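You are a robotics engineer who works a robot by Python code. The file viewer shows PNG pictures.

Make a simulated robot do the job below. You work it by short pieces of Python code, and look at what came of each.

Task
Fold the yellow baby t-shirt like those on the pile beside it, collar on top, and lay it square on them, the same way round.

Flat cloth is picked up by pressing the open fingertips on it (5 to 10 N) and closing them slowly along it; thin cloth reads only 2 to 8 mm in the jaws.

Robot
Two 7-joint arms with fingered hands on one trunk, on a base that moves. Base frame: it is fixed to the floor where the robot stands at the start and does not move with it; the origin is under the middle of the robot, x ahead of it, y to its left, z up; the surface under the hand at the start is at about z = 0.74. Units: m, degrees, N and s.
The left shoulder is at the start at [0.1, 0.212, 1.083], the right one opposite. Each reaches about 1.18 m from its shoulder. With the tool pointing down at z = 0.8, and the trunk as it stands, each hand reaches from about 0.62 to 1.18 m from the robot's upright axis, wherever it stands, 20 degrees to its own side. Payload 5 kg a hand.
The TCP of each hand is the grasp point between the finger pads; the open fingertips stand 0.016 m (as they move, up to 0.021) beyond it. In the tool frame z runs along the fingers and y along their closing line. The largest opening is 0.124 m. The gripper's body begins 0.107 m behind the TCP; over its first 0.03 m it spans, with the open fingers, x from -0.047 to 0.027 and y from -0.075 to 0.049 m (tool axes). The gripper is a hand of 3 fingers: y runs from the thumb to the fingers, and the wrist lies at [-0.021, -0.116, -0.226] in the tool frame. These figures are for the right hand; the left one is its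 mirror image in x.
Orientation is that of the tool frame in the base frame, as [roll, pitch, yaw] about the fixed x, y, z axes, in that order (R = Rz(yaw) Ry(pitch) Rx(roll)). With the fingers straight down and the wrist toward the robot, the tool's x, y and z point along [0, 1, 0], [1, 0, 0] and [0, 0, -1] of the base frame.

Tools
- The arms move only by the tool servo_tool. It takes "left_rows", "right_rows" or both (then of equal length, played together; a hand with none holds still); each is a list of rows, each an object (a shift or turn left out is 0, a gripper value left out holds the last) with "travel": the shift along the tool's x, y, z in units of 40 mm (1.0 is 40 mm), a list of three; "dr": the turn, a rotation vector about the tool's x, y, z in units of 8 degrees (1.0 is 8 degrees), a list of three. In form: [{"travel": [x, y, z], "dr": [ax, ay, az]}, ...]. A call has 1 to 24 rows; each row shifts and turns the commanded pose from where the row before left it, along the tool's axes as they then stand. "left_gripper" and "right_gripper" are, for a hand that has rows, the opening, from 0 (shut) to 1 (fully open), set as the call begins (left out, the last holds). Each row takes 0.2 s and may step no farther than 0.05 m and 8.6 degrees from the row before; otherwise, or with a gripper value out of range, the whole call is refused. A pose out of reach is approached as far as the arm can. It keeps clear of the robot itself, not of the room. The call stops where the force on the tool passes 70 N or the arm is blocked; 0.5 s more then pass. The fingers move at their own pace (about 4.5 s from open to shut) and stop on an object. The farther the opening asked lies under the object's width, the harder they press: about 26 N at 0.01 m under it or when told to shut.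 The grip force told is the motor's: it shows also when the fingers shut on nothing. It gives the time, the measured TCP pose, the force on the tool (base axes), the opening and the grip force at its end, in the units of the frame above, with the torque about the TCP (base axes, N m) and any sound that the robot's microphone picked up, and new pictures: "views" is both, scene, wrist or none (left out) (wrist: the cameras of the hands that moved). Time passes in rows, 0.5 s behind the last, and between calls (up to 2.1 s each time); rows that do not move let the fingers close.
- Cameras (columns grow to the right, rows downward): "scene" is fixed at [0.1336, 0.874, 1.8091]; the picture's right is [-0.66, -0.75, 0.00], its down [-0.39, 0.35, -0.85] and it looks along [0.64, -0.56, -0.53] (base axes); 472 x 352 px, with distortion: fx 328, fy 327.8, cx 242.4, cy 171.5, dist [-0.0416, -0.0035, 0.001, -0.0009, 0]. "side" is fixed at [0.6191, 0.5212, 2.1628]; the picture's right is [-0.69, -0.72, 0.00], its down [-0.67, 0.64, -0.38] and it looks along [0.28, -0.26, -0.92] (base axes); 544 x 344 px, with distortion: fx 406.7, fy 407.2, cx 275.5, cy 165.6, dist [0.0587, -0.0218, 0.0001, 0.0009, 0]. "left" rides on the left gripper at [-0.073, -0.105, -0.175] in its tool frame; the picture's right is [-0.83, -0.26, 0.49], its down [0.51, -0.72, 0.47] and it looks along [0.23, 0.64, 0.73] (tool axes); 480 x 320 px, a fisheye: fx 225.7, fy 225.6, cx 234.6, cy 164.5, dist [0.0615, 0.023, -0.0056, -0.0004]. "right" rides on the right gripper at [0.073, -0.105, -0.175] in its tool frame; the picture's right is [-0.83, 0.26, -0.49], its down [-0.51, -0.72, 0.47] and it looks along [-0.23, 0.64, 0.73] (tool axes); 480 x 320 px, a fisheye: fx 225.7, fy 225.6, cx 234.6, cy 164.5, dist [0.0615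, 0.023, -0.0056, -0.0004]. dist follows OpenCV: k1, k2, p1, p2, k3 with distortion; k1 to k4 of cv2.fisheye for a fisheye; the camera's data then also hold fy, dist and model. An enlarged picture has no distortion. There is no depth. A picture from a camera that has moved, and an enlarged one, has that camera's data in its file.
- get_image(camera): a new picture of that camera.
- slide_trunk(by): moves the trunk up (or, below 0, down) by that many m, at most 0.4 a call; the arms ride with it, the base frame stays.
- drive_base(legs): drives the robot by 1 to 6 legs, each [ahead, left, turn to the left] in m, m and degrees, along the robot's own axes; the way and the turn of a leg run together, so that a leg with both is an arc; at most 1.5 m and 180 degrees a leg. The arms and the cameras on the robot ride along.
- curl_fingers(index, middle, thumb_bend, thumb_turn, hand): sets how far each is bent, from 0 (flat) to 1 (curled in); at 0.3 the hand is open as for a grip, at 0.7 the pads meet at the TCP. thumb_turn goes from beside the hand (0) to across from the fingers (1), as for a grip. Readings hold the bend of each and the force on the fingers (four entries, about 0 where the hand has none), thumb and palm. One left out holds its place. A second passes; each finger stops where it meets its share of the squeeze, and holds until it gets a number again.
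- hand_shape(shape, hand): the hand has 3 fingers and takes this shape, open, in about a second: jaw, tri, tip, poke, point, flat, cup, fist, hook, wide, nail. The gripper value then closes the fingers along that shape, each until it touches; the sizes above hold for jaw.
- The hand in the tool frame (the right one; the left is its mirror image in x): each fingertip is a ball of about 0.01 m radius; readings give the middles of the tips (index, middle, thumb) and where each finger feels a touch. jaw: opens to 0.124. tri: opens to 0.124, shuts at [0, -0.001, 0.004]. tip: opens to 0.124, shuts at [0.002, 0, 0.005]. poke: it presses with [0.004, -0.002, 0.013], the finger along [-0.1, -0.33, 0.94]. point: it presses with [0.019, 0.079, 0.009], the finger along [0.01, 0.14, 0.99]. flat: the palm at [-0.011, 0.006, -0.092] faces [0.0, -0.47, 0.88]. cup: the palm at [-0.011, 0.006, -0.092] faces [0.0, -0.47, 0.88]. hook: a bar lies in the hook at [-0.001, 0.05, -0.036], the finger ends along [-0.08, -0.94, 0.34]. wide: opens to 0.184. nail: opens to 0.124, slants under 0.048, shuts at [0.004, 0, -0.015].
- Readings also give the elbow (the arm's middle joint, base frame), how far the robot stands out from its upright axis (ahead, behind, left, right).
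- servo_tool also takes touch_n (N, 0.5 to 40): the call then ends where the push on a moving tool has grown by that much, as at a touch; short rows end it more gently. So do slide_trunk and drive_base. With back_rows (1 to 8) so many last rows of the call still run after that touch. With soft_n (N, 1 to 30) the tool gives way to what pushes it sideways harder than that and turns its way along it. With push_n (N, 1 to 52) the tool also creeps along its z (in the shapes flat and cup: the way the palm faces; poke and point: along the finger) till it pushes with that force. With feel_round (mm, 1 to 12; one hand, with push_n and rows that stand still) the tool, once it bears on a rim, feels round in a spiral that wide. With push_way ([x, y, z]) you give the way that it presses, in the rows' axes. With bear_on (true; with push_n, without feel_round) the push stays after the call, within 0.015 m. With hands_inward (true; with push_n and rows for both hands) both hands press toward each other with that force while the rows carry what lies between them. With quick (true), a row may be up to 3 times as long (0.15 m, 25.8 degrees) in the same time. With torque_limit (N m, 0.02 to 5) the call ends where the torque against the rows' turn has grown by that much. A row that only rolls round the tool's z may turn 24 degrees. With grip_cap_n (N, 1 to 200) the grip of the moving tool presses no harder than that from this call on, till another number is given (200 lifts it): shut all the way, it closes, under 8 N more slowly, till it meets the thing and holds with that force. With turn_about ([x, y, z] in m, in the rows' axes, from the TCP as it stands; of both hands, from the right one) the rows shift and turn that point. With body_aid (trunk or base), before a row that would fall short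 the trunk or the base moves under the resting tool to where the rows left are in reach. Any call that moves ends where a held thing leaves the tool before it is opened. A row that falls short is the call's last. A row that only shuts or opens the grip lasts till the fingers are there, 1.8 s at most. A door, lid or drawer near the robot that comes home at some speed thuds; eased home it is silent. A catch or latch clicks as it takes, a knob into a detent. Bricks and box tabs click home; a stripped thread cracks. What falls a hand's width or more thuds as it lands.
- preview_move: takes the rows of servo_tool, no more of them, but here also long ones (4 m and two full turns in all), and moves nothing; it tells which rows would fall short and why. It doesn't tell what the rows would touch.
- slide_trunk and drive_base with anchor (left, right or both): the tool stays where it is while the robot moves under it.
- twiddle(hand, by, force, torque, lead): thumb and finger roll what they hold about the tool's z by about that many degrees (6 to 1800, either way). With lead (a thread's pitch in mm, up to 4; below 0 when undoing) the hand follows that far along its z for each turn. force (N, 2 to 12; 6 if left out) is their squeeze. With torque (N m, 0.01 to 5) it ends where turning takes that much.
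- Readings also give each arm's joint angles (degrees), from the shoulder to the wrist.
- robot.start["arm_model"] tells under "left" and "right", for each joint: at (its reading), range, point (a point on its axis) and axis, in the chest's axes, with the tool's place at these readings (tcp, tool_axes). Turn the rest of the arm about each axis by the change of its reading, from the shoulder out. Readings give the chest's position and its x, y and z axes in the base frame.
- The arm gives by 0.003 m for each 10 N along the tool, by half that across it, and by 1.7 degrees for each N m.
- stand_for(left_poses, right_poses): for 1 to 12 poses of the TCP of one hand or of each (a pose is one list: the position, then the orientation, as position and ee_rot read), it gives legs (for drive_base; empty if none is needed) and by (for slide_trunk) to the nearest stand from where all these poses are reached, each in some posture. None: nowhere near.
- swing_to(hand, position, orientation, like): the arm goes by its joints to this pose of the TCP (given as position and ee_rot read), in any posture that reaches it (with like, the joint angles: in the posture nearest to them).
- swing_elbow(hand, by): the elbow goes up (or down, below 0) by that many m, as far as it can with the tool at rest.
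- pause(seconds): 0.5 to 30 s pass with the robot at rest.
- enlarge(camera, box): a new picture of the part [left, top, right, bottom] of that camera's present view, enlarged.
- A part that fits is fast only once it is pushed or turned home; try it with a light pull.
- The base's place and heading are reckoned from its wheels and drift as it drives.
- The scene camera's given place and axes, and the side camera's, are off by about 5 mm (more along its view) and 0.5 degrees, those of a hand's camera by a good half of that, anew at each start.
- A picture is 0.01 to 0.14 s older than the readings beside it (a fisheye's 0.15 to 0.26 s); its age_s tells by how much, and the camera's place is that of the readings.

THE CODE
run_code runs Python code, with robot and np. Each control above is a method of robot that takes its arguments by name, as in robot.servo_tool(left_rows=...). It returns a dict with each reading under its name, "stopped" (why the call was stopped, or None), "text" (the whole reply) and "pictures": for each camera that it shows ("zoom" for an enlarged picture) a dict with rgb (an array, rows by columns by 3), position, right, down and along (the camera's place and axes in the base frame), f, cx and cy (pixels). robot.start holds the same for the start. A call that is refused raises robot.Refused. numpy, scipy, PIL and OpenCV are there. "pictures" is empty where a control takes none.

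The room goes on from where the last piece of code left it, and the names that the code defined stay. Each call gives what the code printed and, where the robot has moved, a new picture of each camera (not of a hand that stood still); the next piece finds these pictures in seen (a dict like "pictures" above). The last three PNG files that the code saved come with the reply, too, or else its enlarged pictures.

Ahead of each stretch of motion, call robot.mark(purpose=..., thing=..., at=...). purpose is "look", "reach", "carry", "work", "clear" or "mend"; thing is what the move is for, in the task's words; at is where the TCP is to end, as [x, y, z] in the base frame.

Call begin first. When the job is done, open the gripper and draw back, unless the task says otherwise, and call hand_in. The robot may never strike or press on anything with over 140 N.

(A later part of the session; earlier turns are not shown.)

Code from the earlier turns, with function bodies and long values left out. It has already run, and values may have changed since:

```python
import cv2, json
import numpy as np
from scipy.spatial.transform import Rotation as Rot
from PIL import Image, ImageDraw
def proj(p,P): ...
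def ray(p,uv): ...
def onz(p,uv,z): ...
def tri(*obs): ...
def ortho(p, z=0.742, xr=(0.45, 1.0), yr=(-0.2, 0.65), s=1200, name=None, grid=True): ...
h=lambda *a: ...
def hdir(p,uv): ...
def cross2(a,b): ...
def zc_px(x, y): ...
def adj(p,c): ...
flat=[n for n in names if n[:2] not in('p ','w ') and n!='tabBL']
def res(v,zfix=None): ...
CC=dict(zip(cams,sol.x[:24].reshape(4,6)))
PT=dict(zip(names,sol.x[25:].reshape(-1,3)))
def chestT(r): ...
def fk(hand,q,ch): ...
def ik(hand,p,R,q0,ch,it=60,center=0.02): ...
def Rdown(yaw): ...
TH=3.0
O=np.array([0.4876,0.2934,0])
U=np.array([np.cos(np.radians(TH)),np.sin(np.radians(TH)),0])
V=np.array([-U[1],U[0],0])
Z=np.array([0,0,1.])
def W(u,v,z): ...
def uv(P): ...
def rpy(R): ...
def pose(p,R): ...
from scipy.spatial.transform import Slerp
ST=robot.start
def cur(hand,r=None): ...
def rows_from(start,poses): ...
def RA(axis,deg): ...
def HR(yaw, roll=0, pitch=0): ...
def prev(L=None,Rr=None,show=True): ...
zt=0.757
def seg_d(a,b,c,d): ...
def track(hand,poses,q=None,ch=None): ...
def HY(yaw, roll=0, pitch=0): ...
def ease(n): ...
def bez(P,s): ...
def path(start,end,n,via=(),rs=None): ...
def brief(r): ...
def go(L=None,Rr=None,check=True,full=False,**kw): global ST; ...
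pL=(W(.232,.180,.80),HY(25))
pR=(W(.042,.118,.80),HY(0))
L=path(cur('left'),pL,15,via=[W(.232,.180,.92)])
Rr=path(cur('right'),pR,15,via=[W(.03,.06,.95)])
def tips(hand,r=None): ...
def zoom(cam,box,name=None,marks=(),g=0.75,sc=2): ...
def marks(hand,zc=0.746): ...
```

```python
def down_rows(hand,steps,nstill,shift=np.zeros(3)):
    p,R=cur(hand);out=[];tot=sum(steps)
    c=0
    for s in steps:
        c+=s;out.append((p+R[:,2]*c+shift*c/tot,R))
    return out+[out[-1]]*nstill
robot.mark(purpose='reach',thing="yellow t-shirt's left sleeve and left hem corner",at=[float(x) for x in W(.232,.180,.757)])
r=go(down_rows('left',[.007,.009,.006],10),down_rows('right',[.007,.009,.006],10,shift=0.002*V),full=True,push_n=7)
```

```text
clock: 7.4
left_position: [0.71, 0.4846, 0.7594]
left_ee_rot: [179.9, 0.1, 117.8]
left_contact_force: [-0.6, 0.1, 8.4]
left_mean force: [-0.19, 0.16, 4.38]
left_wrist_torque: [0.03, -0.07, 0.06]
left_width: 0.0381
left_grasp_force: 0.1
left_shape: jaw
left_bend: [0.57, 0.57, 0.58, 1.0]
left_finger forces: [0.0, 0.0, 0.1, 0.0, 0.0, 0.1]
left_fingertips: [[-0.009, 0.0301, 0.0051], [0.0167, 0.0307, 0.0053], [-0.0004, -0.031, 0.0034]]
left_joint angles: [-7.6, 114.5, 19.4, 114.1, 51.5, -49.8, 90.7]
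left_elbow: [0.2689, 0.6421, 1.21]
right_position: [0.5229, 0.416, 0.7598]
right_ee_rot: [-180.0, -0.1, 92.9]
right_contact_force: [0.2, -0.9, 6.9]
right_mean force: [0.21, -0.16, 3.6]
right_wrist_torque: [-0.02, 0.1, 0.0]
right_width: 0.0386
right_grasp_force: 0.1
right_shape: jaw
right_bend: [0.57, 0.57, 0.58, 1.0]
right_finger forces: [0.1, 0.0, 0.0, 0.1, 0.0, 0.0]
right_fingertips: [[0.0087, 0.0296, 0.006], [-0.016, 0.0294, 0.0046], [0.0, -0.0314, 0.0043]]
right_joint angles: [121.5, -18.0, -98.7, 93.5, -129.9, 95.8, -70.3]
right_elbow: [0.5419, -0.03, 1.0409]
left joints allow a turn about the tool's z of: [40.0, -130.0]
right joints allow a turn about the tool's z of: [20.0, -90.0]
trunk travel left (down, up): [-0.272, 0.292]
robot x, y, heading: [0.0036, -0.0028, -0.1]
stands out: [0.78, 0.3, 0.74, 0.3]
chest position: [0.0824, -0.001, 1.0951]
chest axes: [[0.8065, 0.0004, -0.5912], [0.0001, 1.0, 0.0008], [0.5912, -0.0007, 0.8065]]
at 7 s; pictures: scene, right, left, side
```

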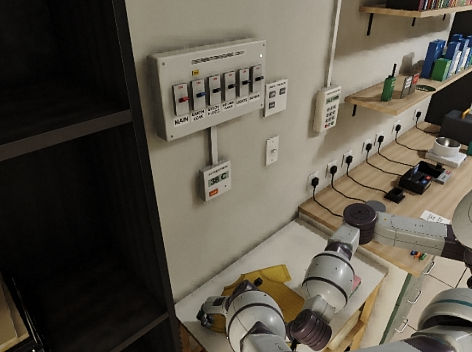

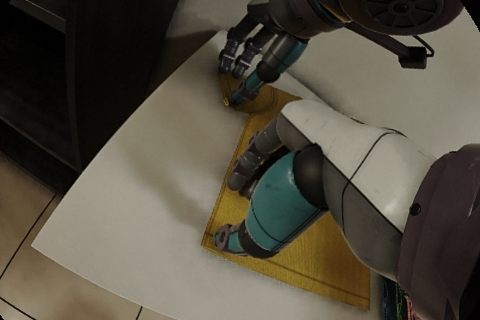

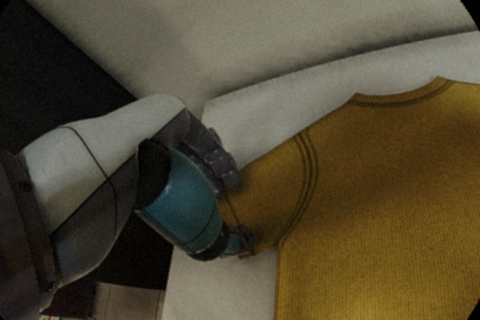

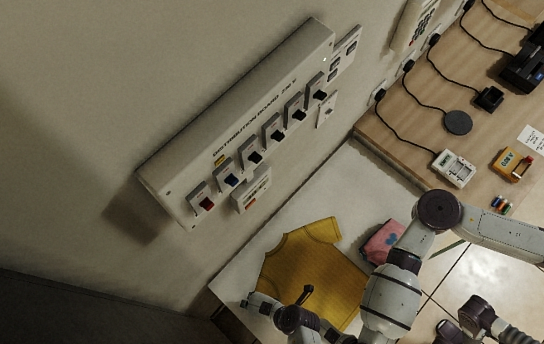

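```python
def slide_rows(hand,shift,n,nstill):
    p,R=cur(hand);out=[(p+np.array(shift)*(i+1)/n,R) for i in range(n)];return out+[out[-1]]*nstill
robot.mark(purpose='reach',thing="yellow t-shirt's left sleeve and left hem corner (pinch)",at=[float(x) for x in cur('left')[0]])
r=go(slide_rows('left',0*U,7,4),slide_rows('right',0.013*U,7,4),push_n=7,left_gripper=0.0,right_gripper=0.0)
a=zoom('left',[180,140,320,280],'a.png')
b=zoom('right',[160,140,300,280],'b.png')
c=zoom('right',[195,45,295,145],'c.png')
```

```text
t 10.1 stopped None
left uvz [0.2319 0.1792 0.7595] rpy [180.0, 0.1, 117.7] F [-0.8, -0.6, 7.5] w 0.0 g 25.8 ff [0.1, 0.0, 0.1, 0.0, 0.0, 0.0]
    tips [[-0.0101, 0.0051, 0.0052], [0.0146, 0.0039, 0.0049], [-0.0007, -0.0096, 0.0043]] q [-7.6, 114.5, 19.4, 114.1, 51.7, -49.7, 90.4] elb [0.2689, 0.6421, 1.21]
right uvz [0.0544 0.1203 0.7591] rpy [179.9, -0.1, 92.9] F [-0.2, 0.5, 5.3] w 0.0 g 26.0 ff [0.0, 0.0, 0.0, 0.0, 0.0, 0.0]
    tips [[0.0111, -0.0015, 0.0032], [-0.0155, 0.0045, 0.0042], [-0.002, -0.0091, 0.0046]] q [121.7, -17.7, -98.8, 92.4, -129.9, 94.6, -71.4] elb [0.5431, -0.0328, 1.042]
at 10 s; pictures: scene, right, left, side, a.png, b.png, c.png
```

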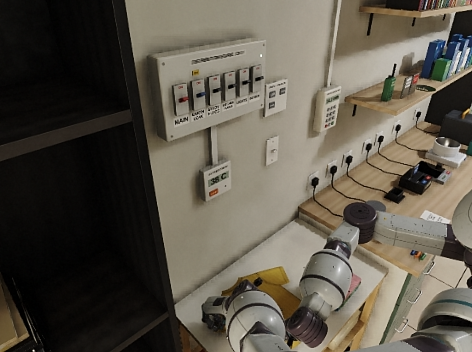

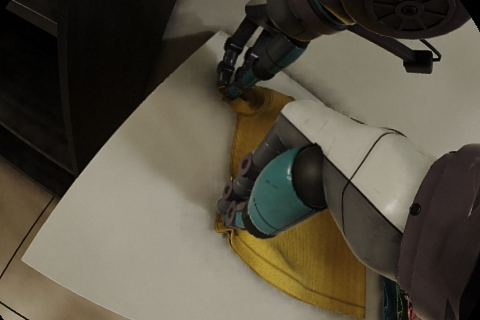

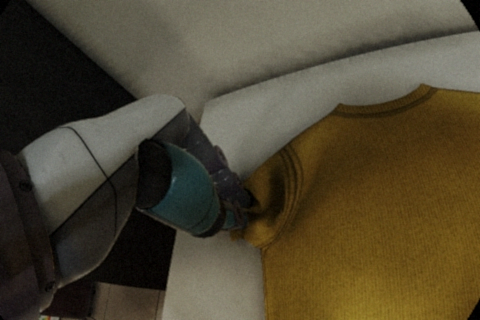

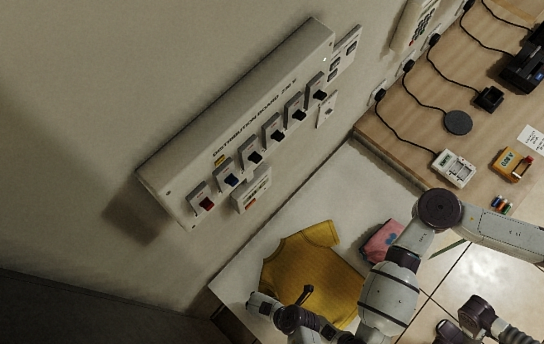

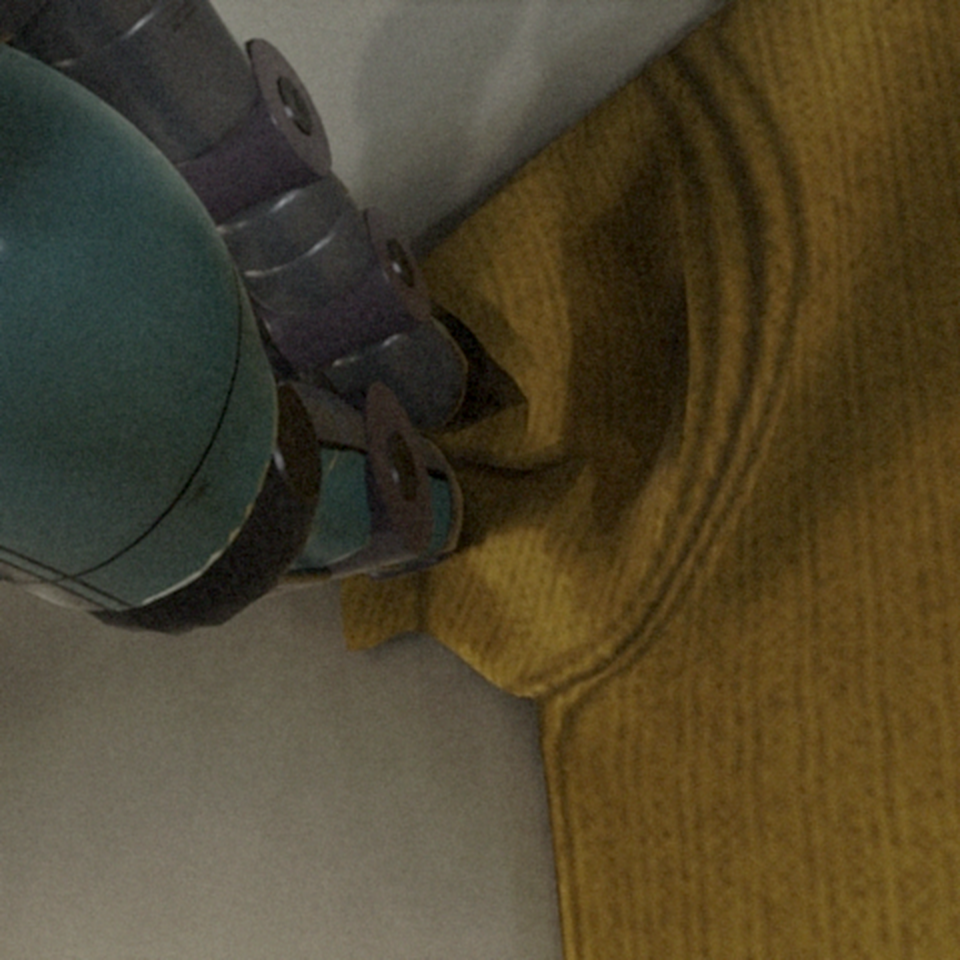

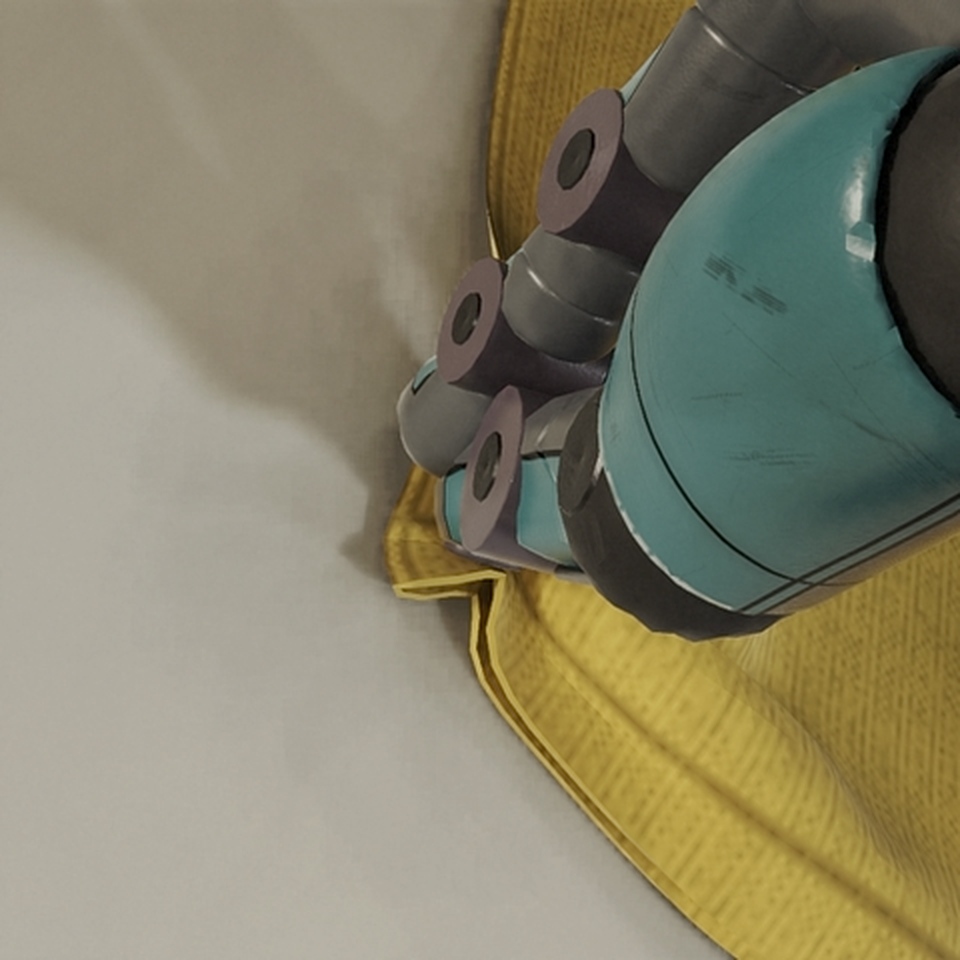

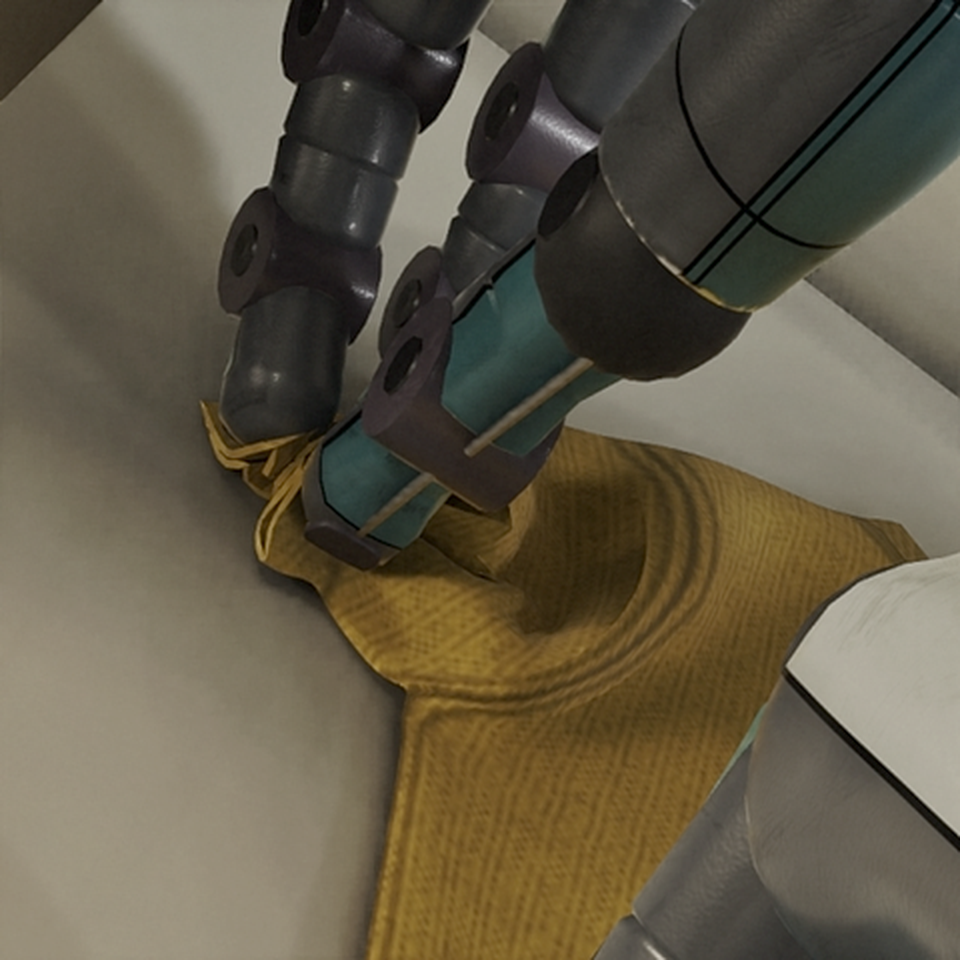

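```python
def orthoS(p,z=0.746,ur=(-0.08,0.42),vr=(-0.28,0.28),s=1700,name=None,g=0.75,step=0.025):
    H=int((ur[1]-ur[0])*s);Wd=int((vr[1]-vr[0])*s)
    us=ur[1]-np.arange(H)/s;vs=vr[1]-np.arange(Wd)/s
    uu,vv=np.meshgrid(us,vs,indexing='ij');P=O+uu[...,None]*U+vv[...,None]*V+z*Z
    q=proj(p,P).astype(np.float32)
    im=cv2.remap(np.ascontiguousarray(p['rgb']),q[...,0],q[...,1],cv2.INTER_CUBIC)
    im=(255*(im/255.)**g).astype(np.uint8);raw=im.copy();ov=im.copy()
    for k in range(int(np.ceil(ur[0]/step)),int(ur[1]/step)+1):
        x=k*step;r=int(round((ur[1]-x)*s));cv2.line(ov,(0,r),(Wd,r),(0,255,255),1)
        if k%2==0:
            for t in(im,ov):cv2.putText(t,'%.2f'%x,(2,r-2),0,0.42,(255,255,255),1)
    for k in range(int(np.ceil(vr[0]/step)),int(vr[1]/step)+1):
        y=k*step;c=int(round((vr[1]-y)*s));cv2.line(ov,(c,0),(c,H),(0,255,255),1)
        if k%2==0:
            for t in(im,ov):cv2.putText(t,'%.2f'%y,(c+2,12),0,0.42,(255,255,255),1)
    im=cv2.addWeighted(im,0.8,ov,0.2,0)
    if name:Image.fromarray(im).save(name)
    return raw
def sideview(name='o1.png',box=[240,195,420,344],**k):
    p=adj(robot.enlarge(camera='side',box=box)['pictures']['zoom'],CC['side']);orthoS(p,name=name,**k);return p
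sideview();orthoS(seen['left'],name='o2.png');orthoS(seen['right'],name='o3.png')
```

```text
at 10 s; pictures: o1.png, o2.png, o3.png
```

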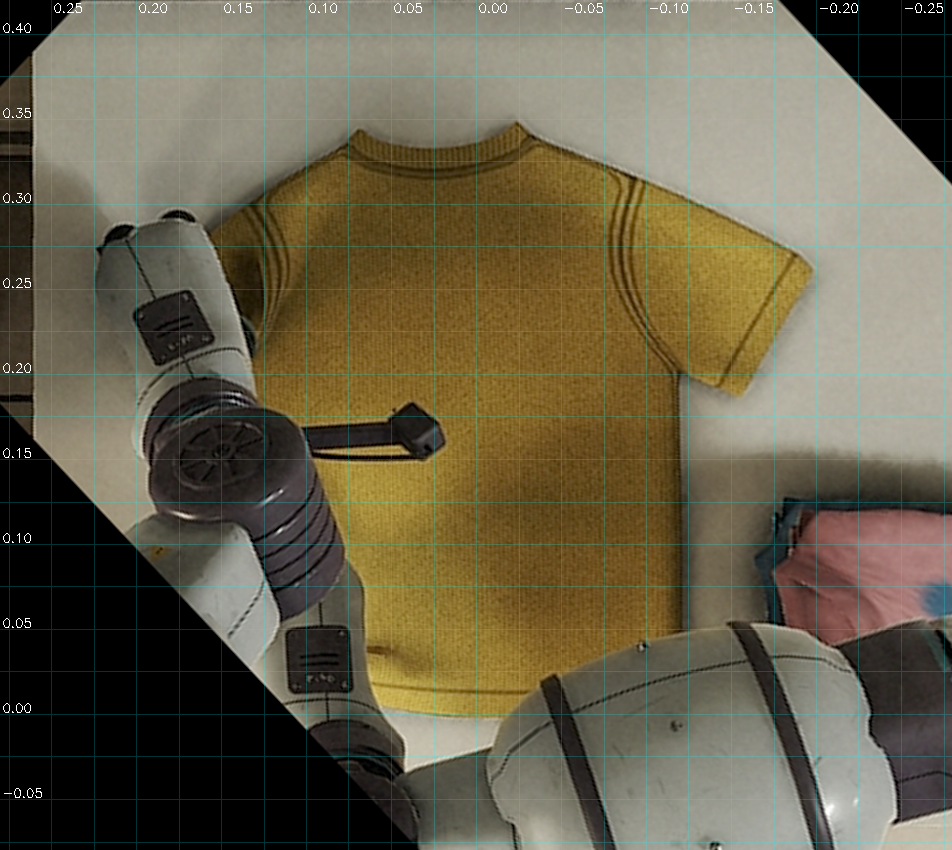

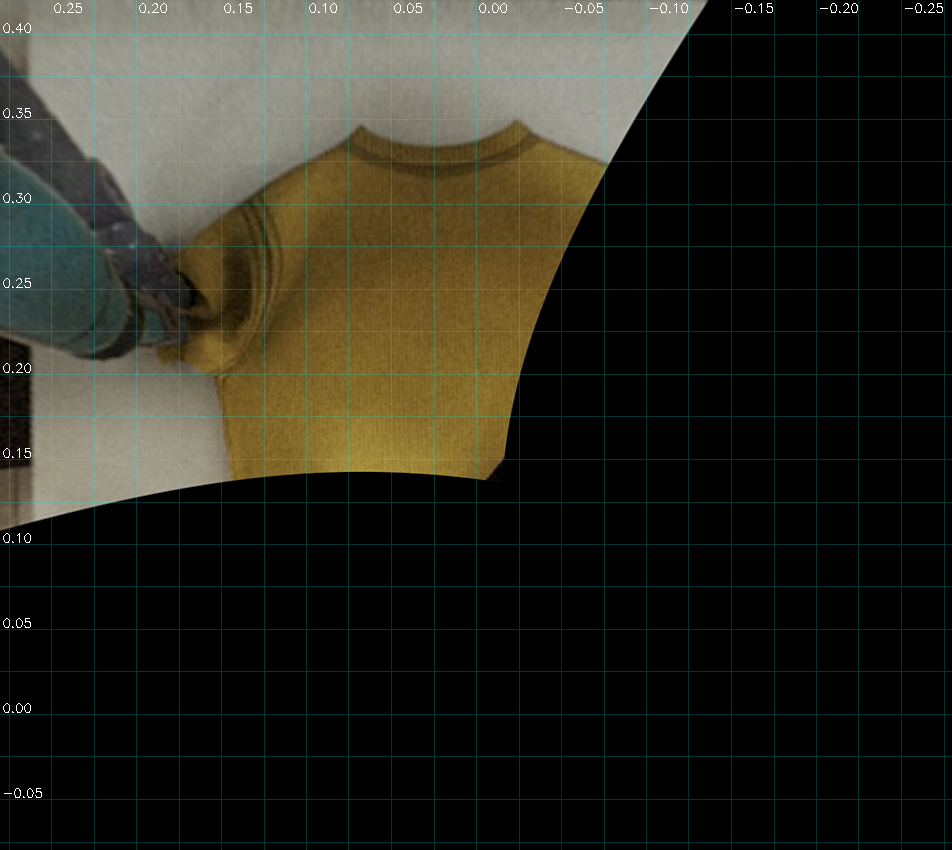

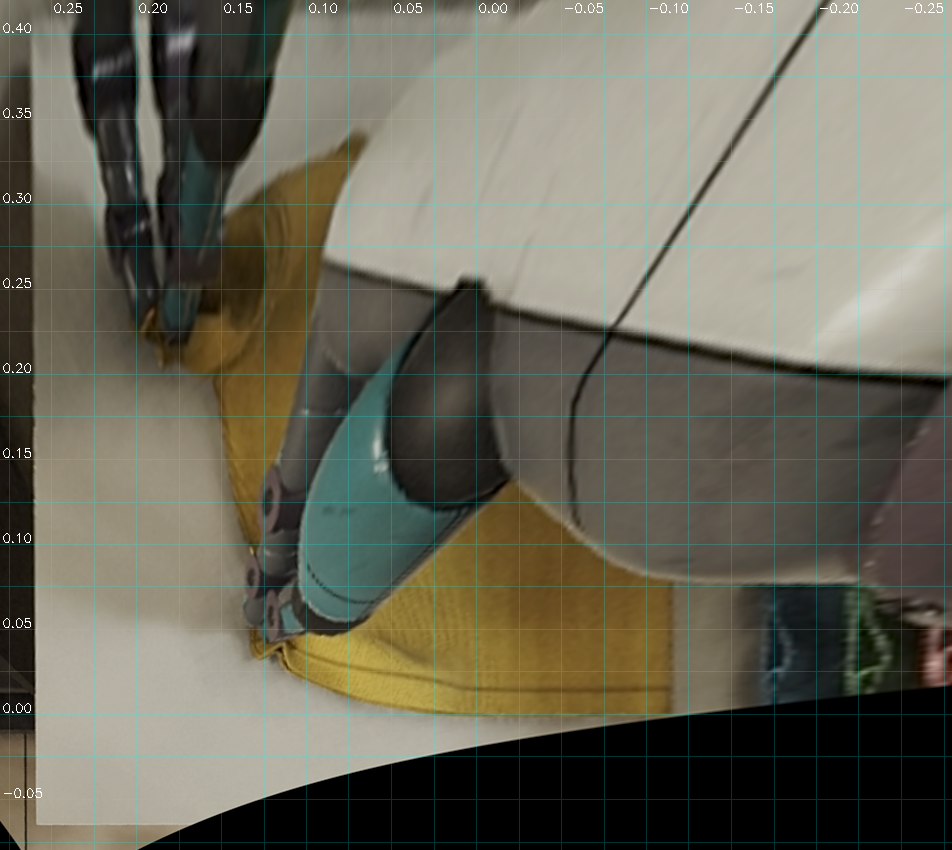

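```python
def arc(p0,p1,hgt,yaw0,yaw1,roll1,roll0=0):
    def f(s):
        a=np.pi*s;k=0.5*(1-np.cos(a))
        p=p0+(p1-p0)*k+Z*hgt*np.sin(a)
        return p,HY(yaw0+(yaw1-yaw0)*s,roll0+(roll1-roll0)*s)
    return f
fL=arc(cur('left')[0],W(.235,-.007,.770),0.095,25,-10,38)
fR=arc(cur('right')[0],W(.050,.055,.770),0.038,0,0,40)
prev([fL(s) for s in np.arange(1,21)/20],[fR(s) for s in np.arange(1,21)/20])
ss=0.4*ease(8)
robot.mark(purpose='work',thing="fold the yellow t-shirt's left side in",at=[float(x) for x in fL(1)[0]])
r=go([fL(s) for s in ss],[fR(s) for s in ss])
a=zoom('left',[160,120,360,320],'a.png')
b=zoom('right',[140,120,320,300],'b.png')
c=zoom('right',[170,0,330,160],'c.png')
```

```text
every row is in reach
left fingertips at the last pose, as now bent (base frame): [[0.727, 0.293, 0.754], [0.73, 0.314, 0.771], [0.714, 0.304, 0.762]]
right fingertips at the last pose, as now bent (base frame): [[0.534, 0.361, 0.771], [0.54, 0.341, 0.754], [0.527, 0.351, 0.763]]
t 12.2 stopped None
left uvz [0.2336 0.1153 0.8491] rpy [-179.8, -15.1, 104.2] F [-0.5, -0.2, -0.4] w 0.0 g 26.0 ff [0.0, 0.0, 0.0, 0.0, 0.0, 0.0]
    tips [[-0.0121, 0.0037, 0.0056], [0.015, 0.0049, 0.0042], [-0.0003, -0.0094, 0.0056]] q [-1.4, 126.9, 21.0, 118.6, 60.3, -57.2, 77.9] elb [0.3079, 0.586, 1.298]
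right uvz [0.0538 0.0976 0.7967] rpy [-179.9, -16.0, 93.2] F [-0.3, 0.1, -0.2] w 0.0 g 26.3 ff [0.0, 0.1, 0.0, 0.0, 0.0, 0.0]
    tips [[0.0104, 0.0002, 0.0046], [-0.0155, 0.0045, 0.0042], [-0.0015, -0.0086, 0.0046]] q [117.2, -7.2, -92.8, 105.4, -138.9, 90.3, -65.4] elb [0.564, -0.116, 1.0068]
at 13 s; pictures: scene, right, left, side, a.png, b.png, c.png
```

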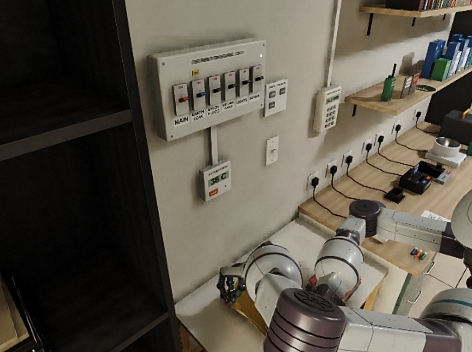

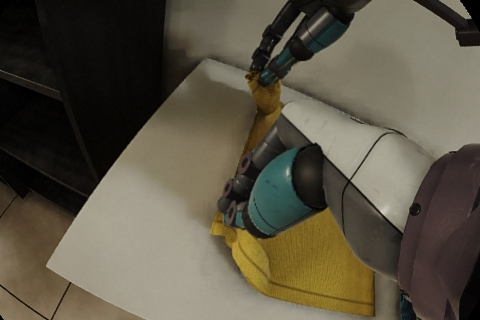

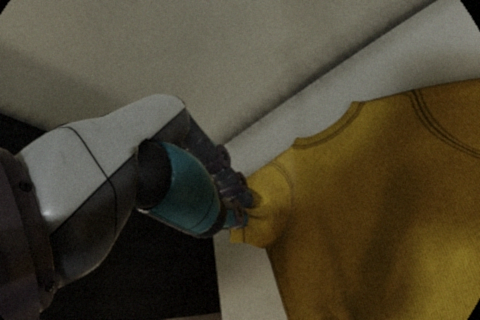

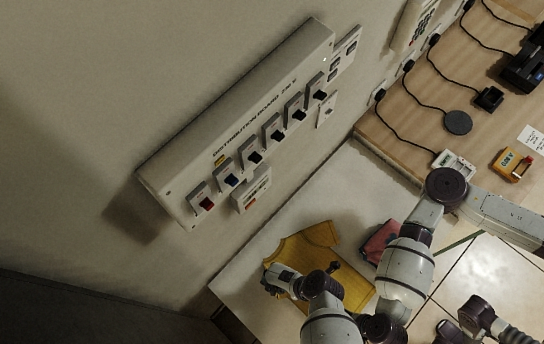

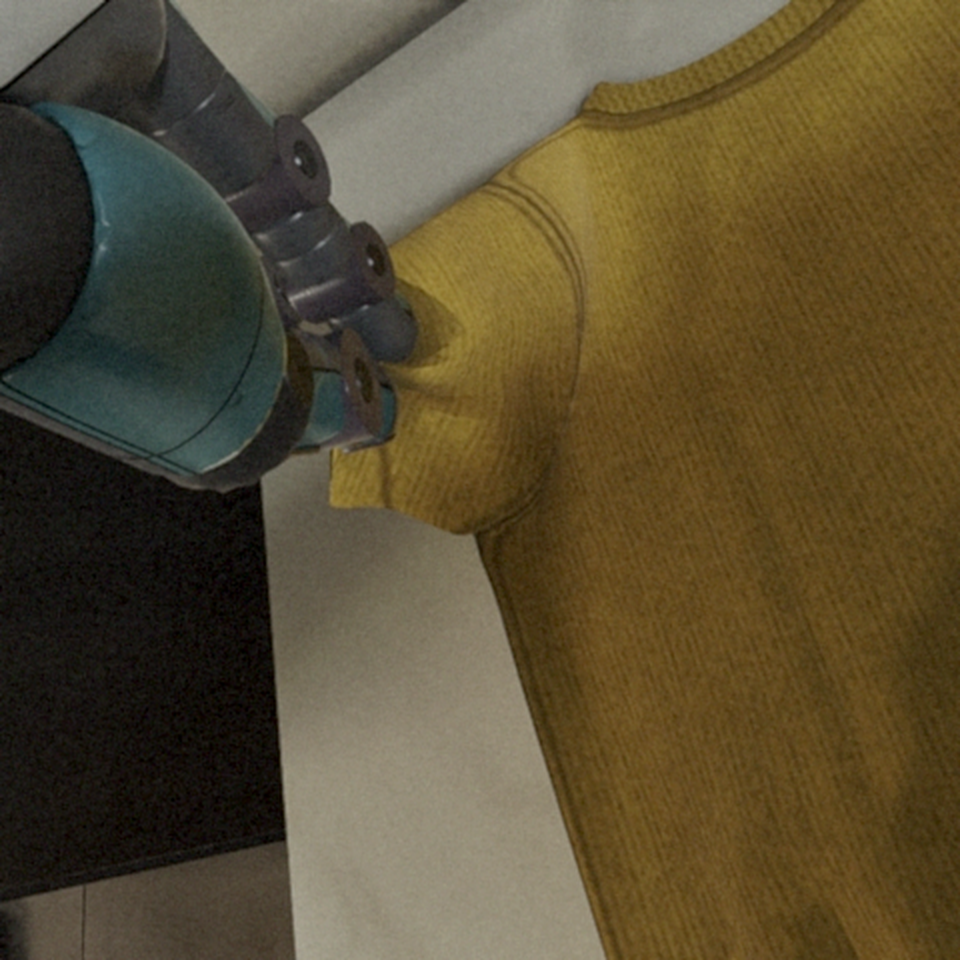

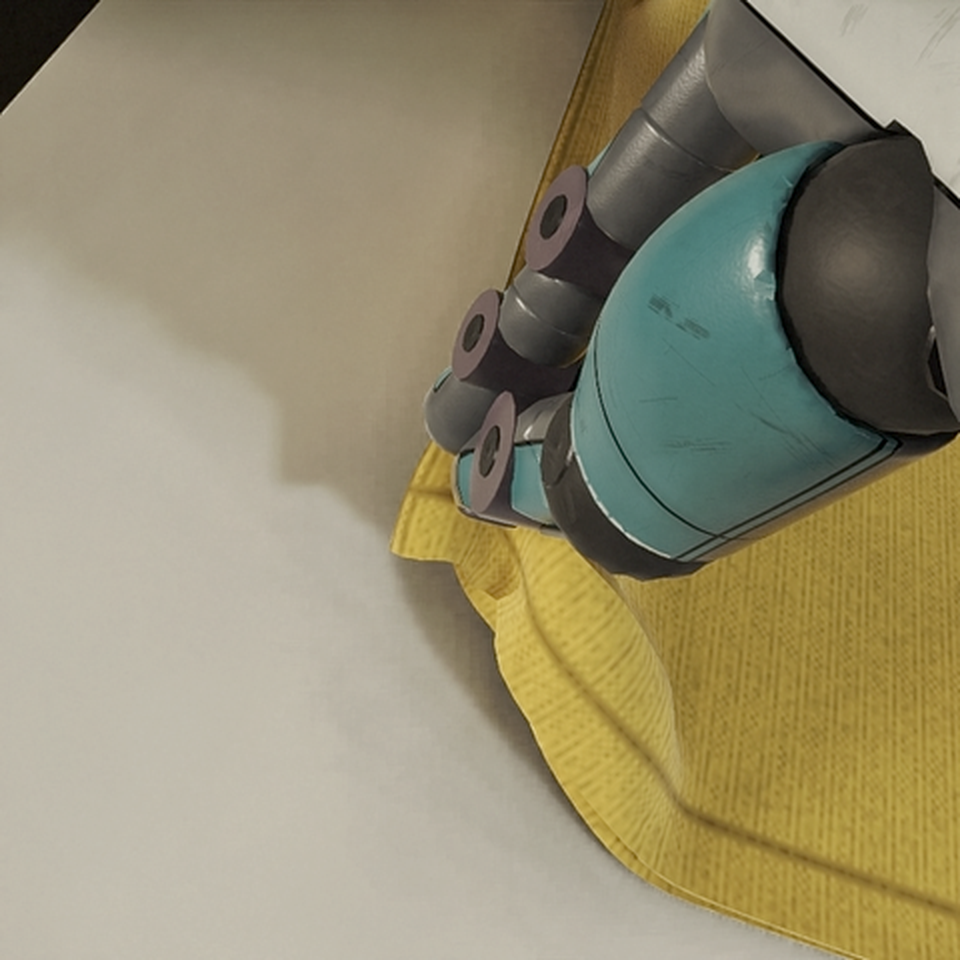

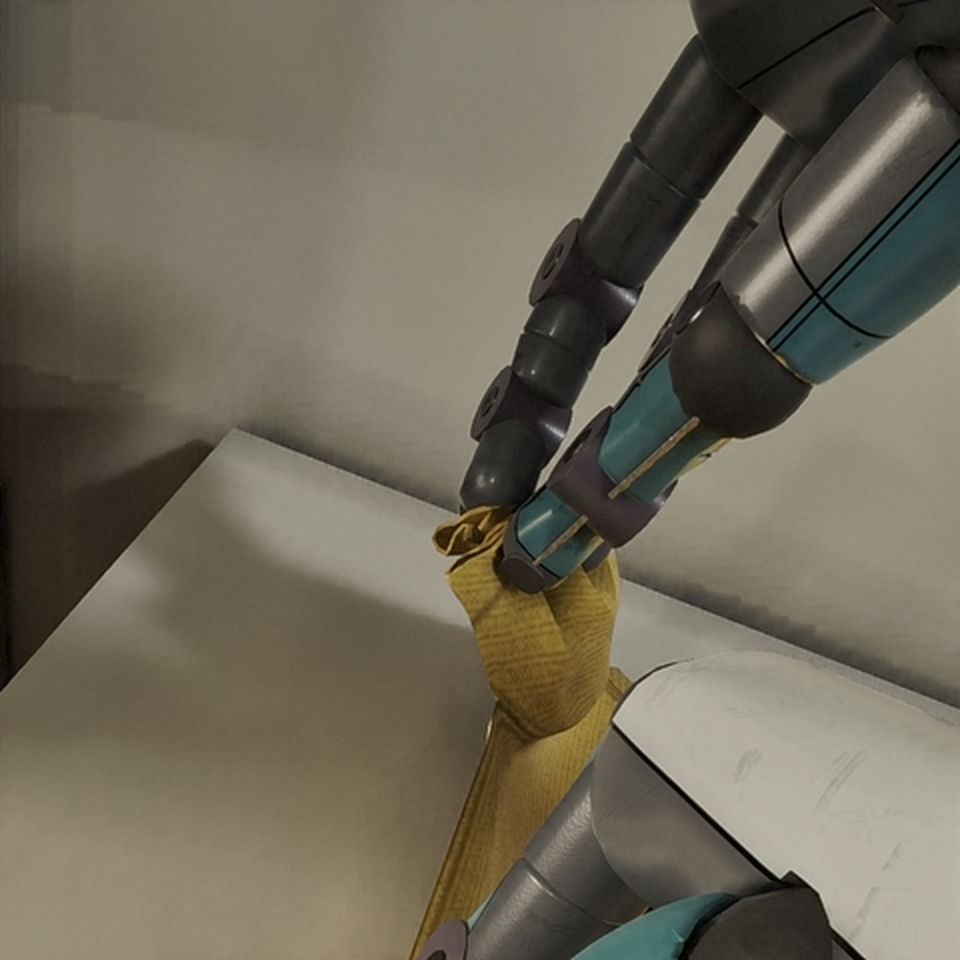

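```python
sideview();orthoS(seen['left'],name='o2.png');orthoS(seen['right'],name='o3.png')
for roll in (50,60,70,80):
    g=arc(W(.0544,.1203,.759),W(.050,.04,.775),0.038,0,0,roll)
    g2=arc(W(.232,.179,.759),W(.235,-.007,.770),0.095,25,-10,42)
    print(roll);prev([g2(s) for s in np.arange(10,21)/20],[g(s) for s in np.arange(10,21)/20])
```

```text
50
right hand would fall short: row 11 (row 11: joint 5 at its end (1 is at the shoulder); short by 0.007 m and 3.0 degrees; another posture of the arm reaches the last pose; with body_aid the robot looks for a place from which the rows are in reach)
left fingertips at the last pose, as now bent (base frame): [[0.726, 0.293, 0.758], [0.73, 0.313, 0.776], [0.714, 0.304, 0.766]]
right fingertips at the last pose, as now bent (base frame): [[0.535, 0.346, 0.78], [0.54, 0.329, 0.76], [0.528, 0.338, 0.77]]
60
right hand would fall short: row 8, 9, 10, 11 (row 8: joint 5 at its end (1 is at the shoulder); short by 0.004 m and 2.0 degrees; another posture of the arm reaches the last pose; with body_aid the robot looks for a place from which the rows are in reach)
left fingertips at the last pose, as now bent (base frame): [[0.726, 0.293, 0.758], [0.73, 0.313, 0.776], [0.714, 0.304, 0.766]]
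right fingertips at the last pose, as now bent (base frame): [[0.535, 0.345, 0.781], [0.54, 0.332, 0.759], [0.527, 0.338, 0.771]]
70
right hand would fall short: row 6, 7, 8, 9, 10, 11 (row 6: joint 5 at its end (1 is at the shoulder); short by 0.005 m and 3.0 degrees; another posture of the arm reaches the last pose; with body_aid the robot looks for a place from which the rows are in reach)
left fingertips at the last pose, as now bent (base frame): [[0.726, 0.293, 0.758], [0.73, 0.313, 0.776], [0.714, 0.304, 0.766]]
right fingertips at the last pose, as now bent (base frame): [[0.535, 0.343, 0.782], [0.54, 0.335, 0.758], [0.527, 0.339, 0.771]]
80
right hand would fall short: row 4, 5, 6, 7, 8, 9, 10, 11 (row 4: joint 5 at its end (1 is at the shoulder); short by 0.004 m and 3.0 degrees; another posture of the arm reaches the last pose; with body_aid the robot looks for a place from which the rows are in reach)
left fingertips at the last pose, as now bent (base frame): [[0.726, 0.293, 0.758], [0.73, 0.313, 0.776], [0.714, 0.304, 0.766]]
right fingertips at the last pose, as now bent (base frame): [[0.535, 0.342, 0.784], [0.54, 0.338, 0.758], [0.527, 0.339, 0.772]]
at 13 s; pictures: scene, side, o1.png, o2.png, o3.png
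```

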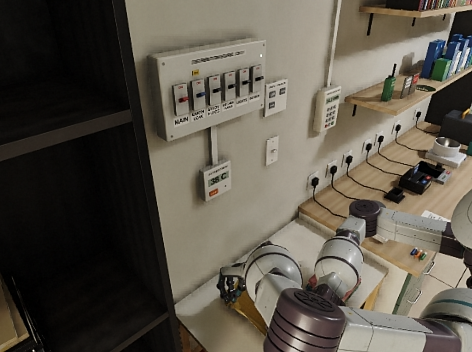

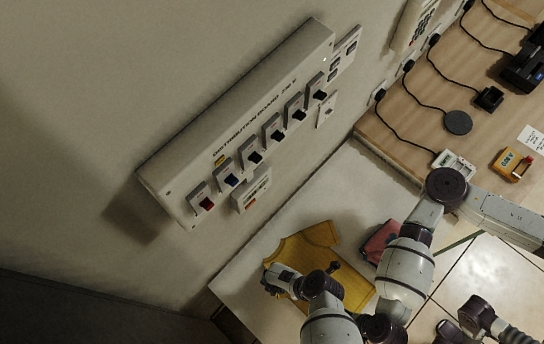

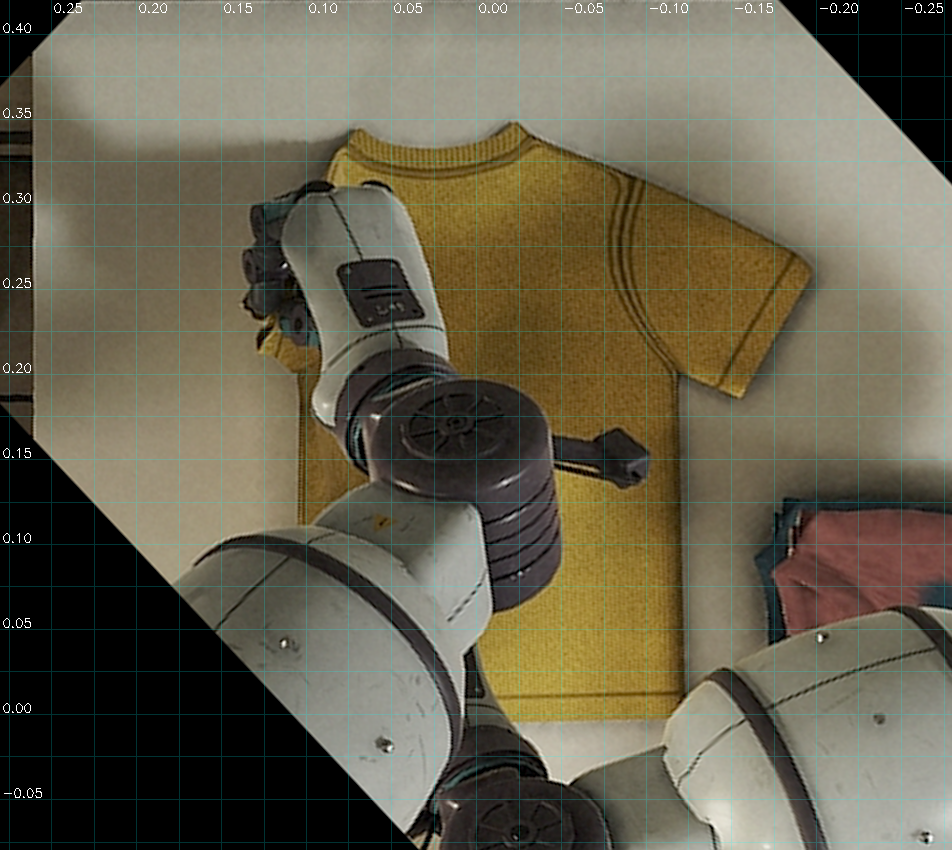

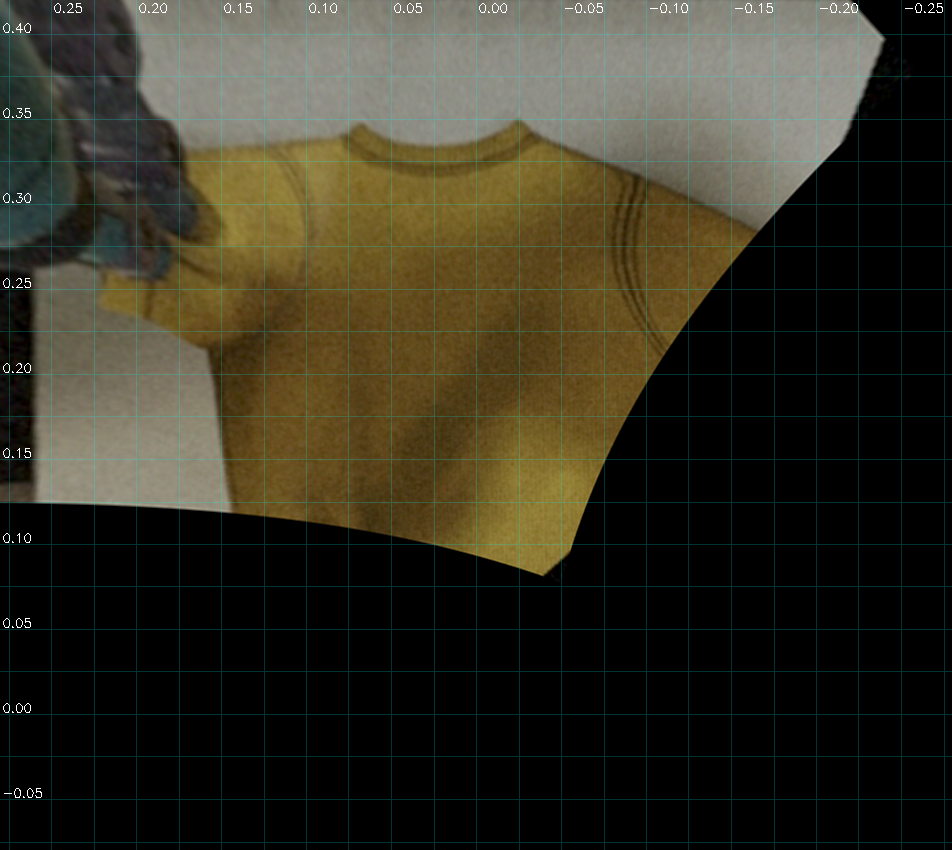

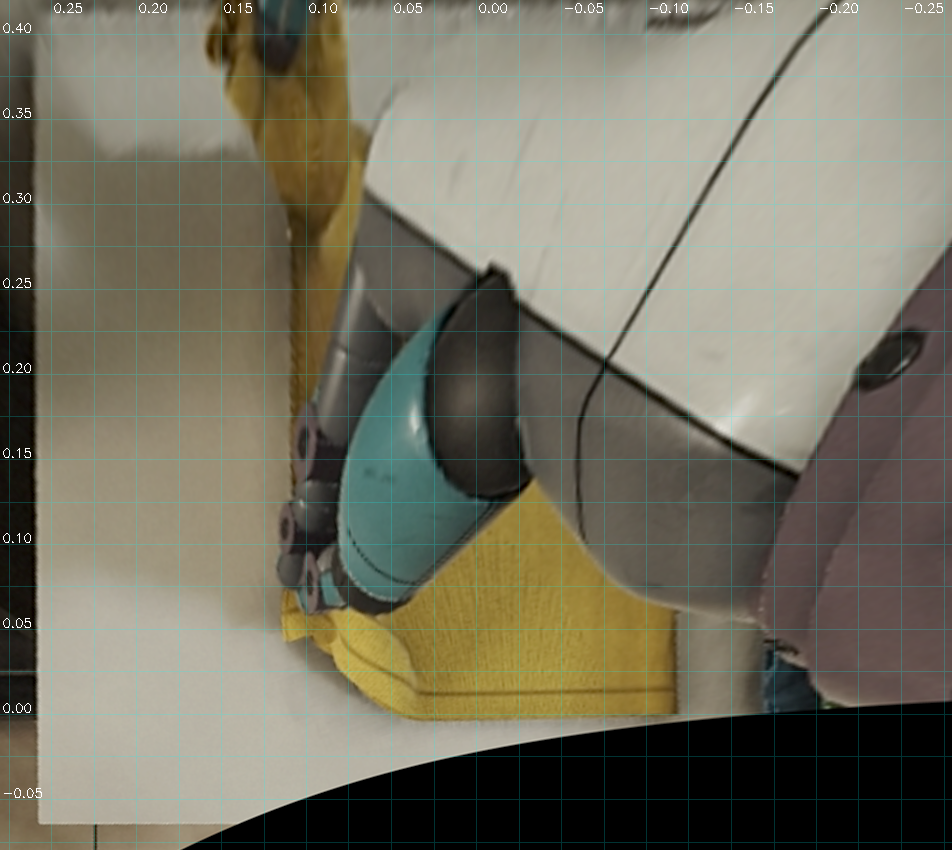

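```python
L=path(cur('left'),(W(.236,.012,.782),HY(-8,43)),10,via=[W(.235,.045,.86)])
Rr=path(cur('right'),(W(.047,.035,.780),HY(0,45)),10,via=[W(.05,.06,.805)])
robot.mark(purpose='work',thing="fold the yellow t-shirt's left side in",at=[float(x) for x in L[-1][0]])
r=go(L,Rr)
if r:
    a=zoom('left',[160,80,360,280],'a.png')
    b=zoom('right',[130,60,370,300],'b.png')
    sideview()
```

```text
t 15.1 stopped None
left uvz [0.2365 0.0124 0.7819] rpy [-180.0, -43.2, 85.1] F [-0.1, 0.1, -0.1] w 0.0 g 26.1 ff [0.1, 0.0, 0.1, 0.0, 0.0, 0.0]
    tips [[-0.0121, 0.0037, 0.0056], [0.015, 0.0049, 0.0042], [0.0, -0.0096, 0.0039]] q [-28.4, 137.2, 41.6, 121.8, 39.6, -82.6, 71.1] elb [0.4432, 0.5189, 1.215]
right uvz [0.0468 0.0351 0.7799] rpy [-179.8, -45.0, 92.8] F [-0.6, -0.2, -0.1] w 0.0 g 25.9 ff [0.0, 0.0, 0.1, 0.1, 0.0, 0.0]
    tips [[0.0104, 0.0002, 0.0046], [-0.0155, 0.0045, 0.0042], [-0.0021, -0.0083, 0.0031]] q [104.6, 12.1, -93.5, 121.6, -163.5, 70.9, -50.5] elb [0.5409, -0.277, 0.9052]
at 15 s; pictures: scene, right, left, side, a.png, b.png, o1.png
```

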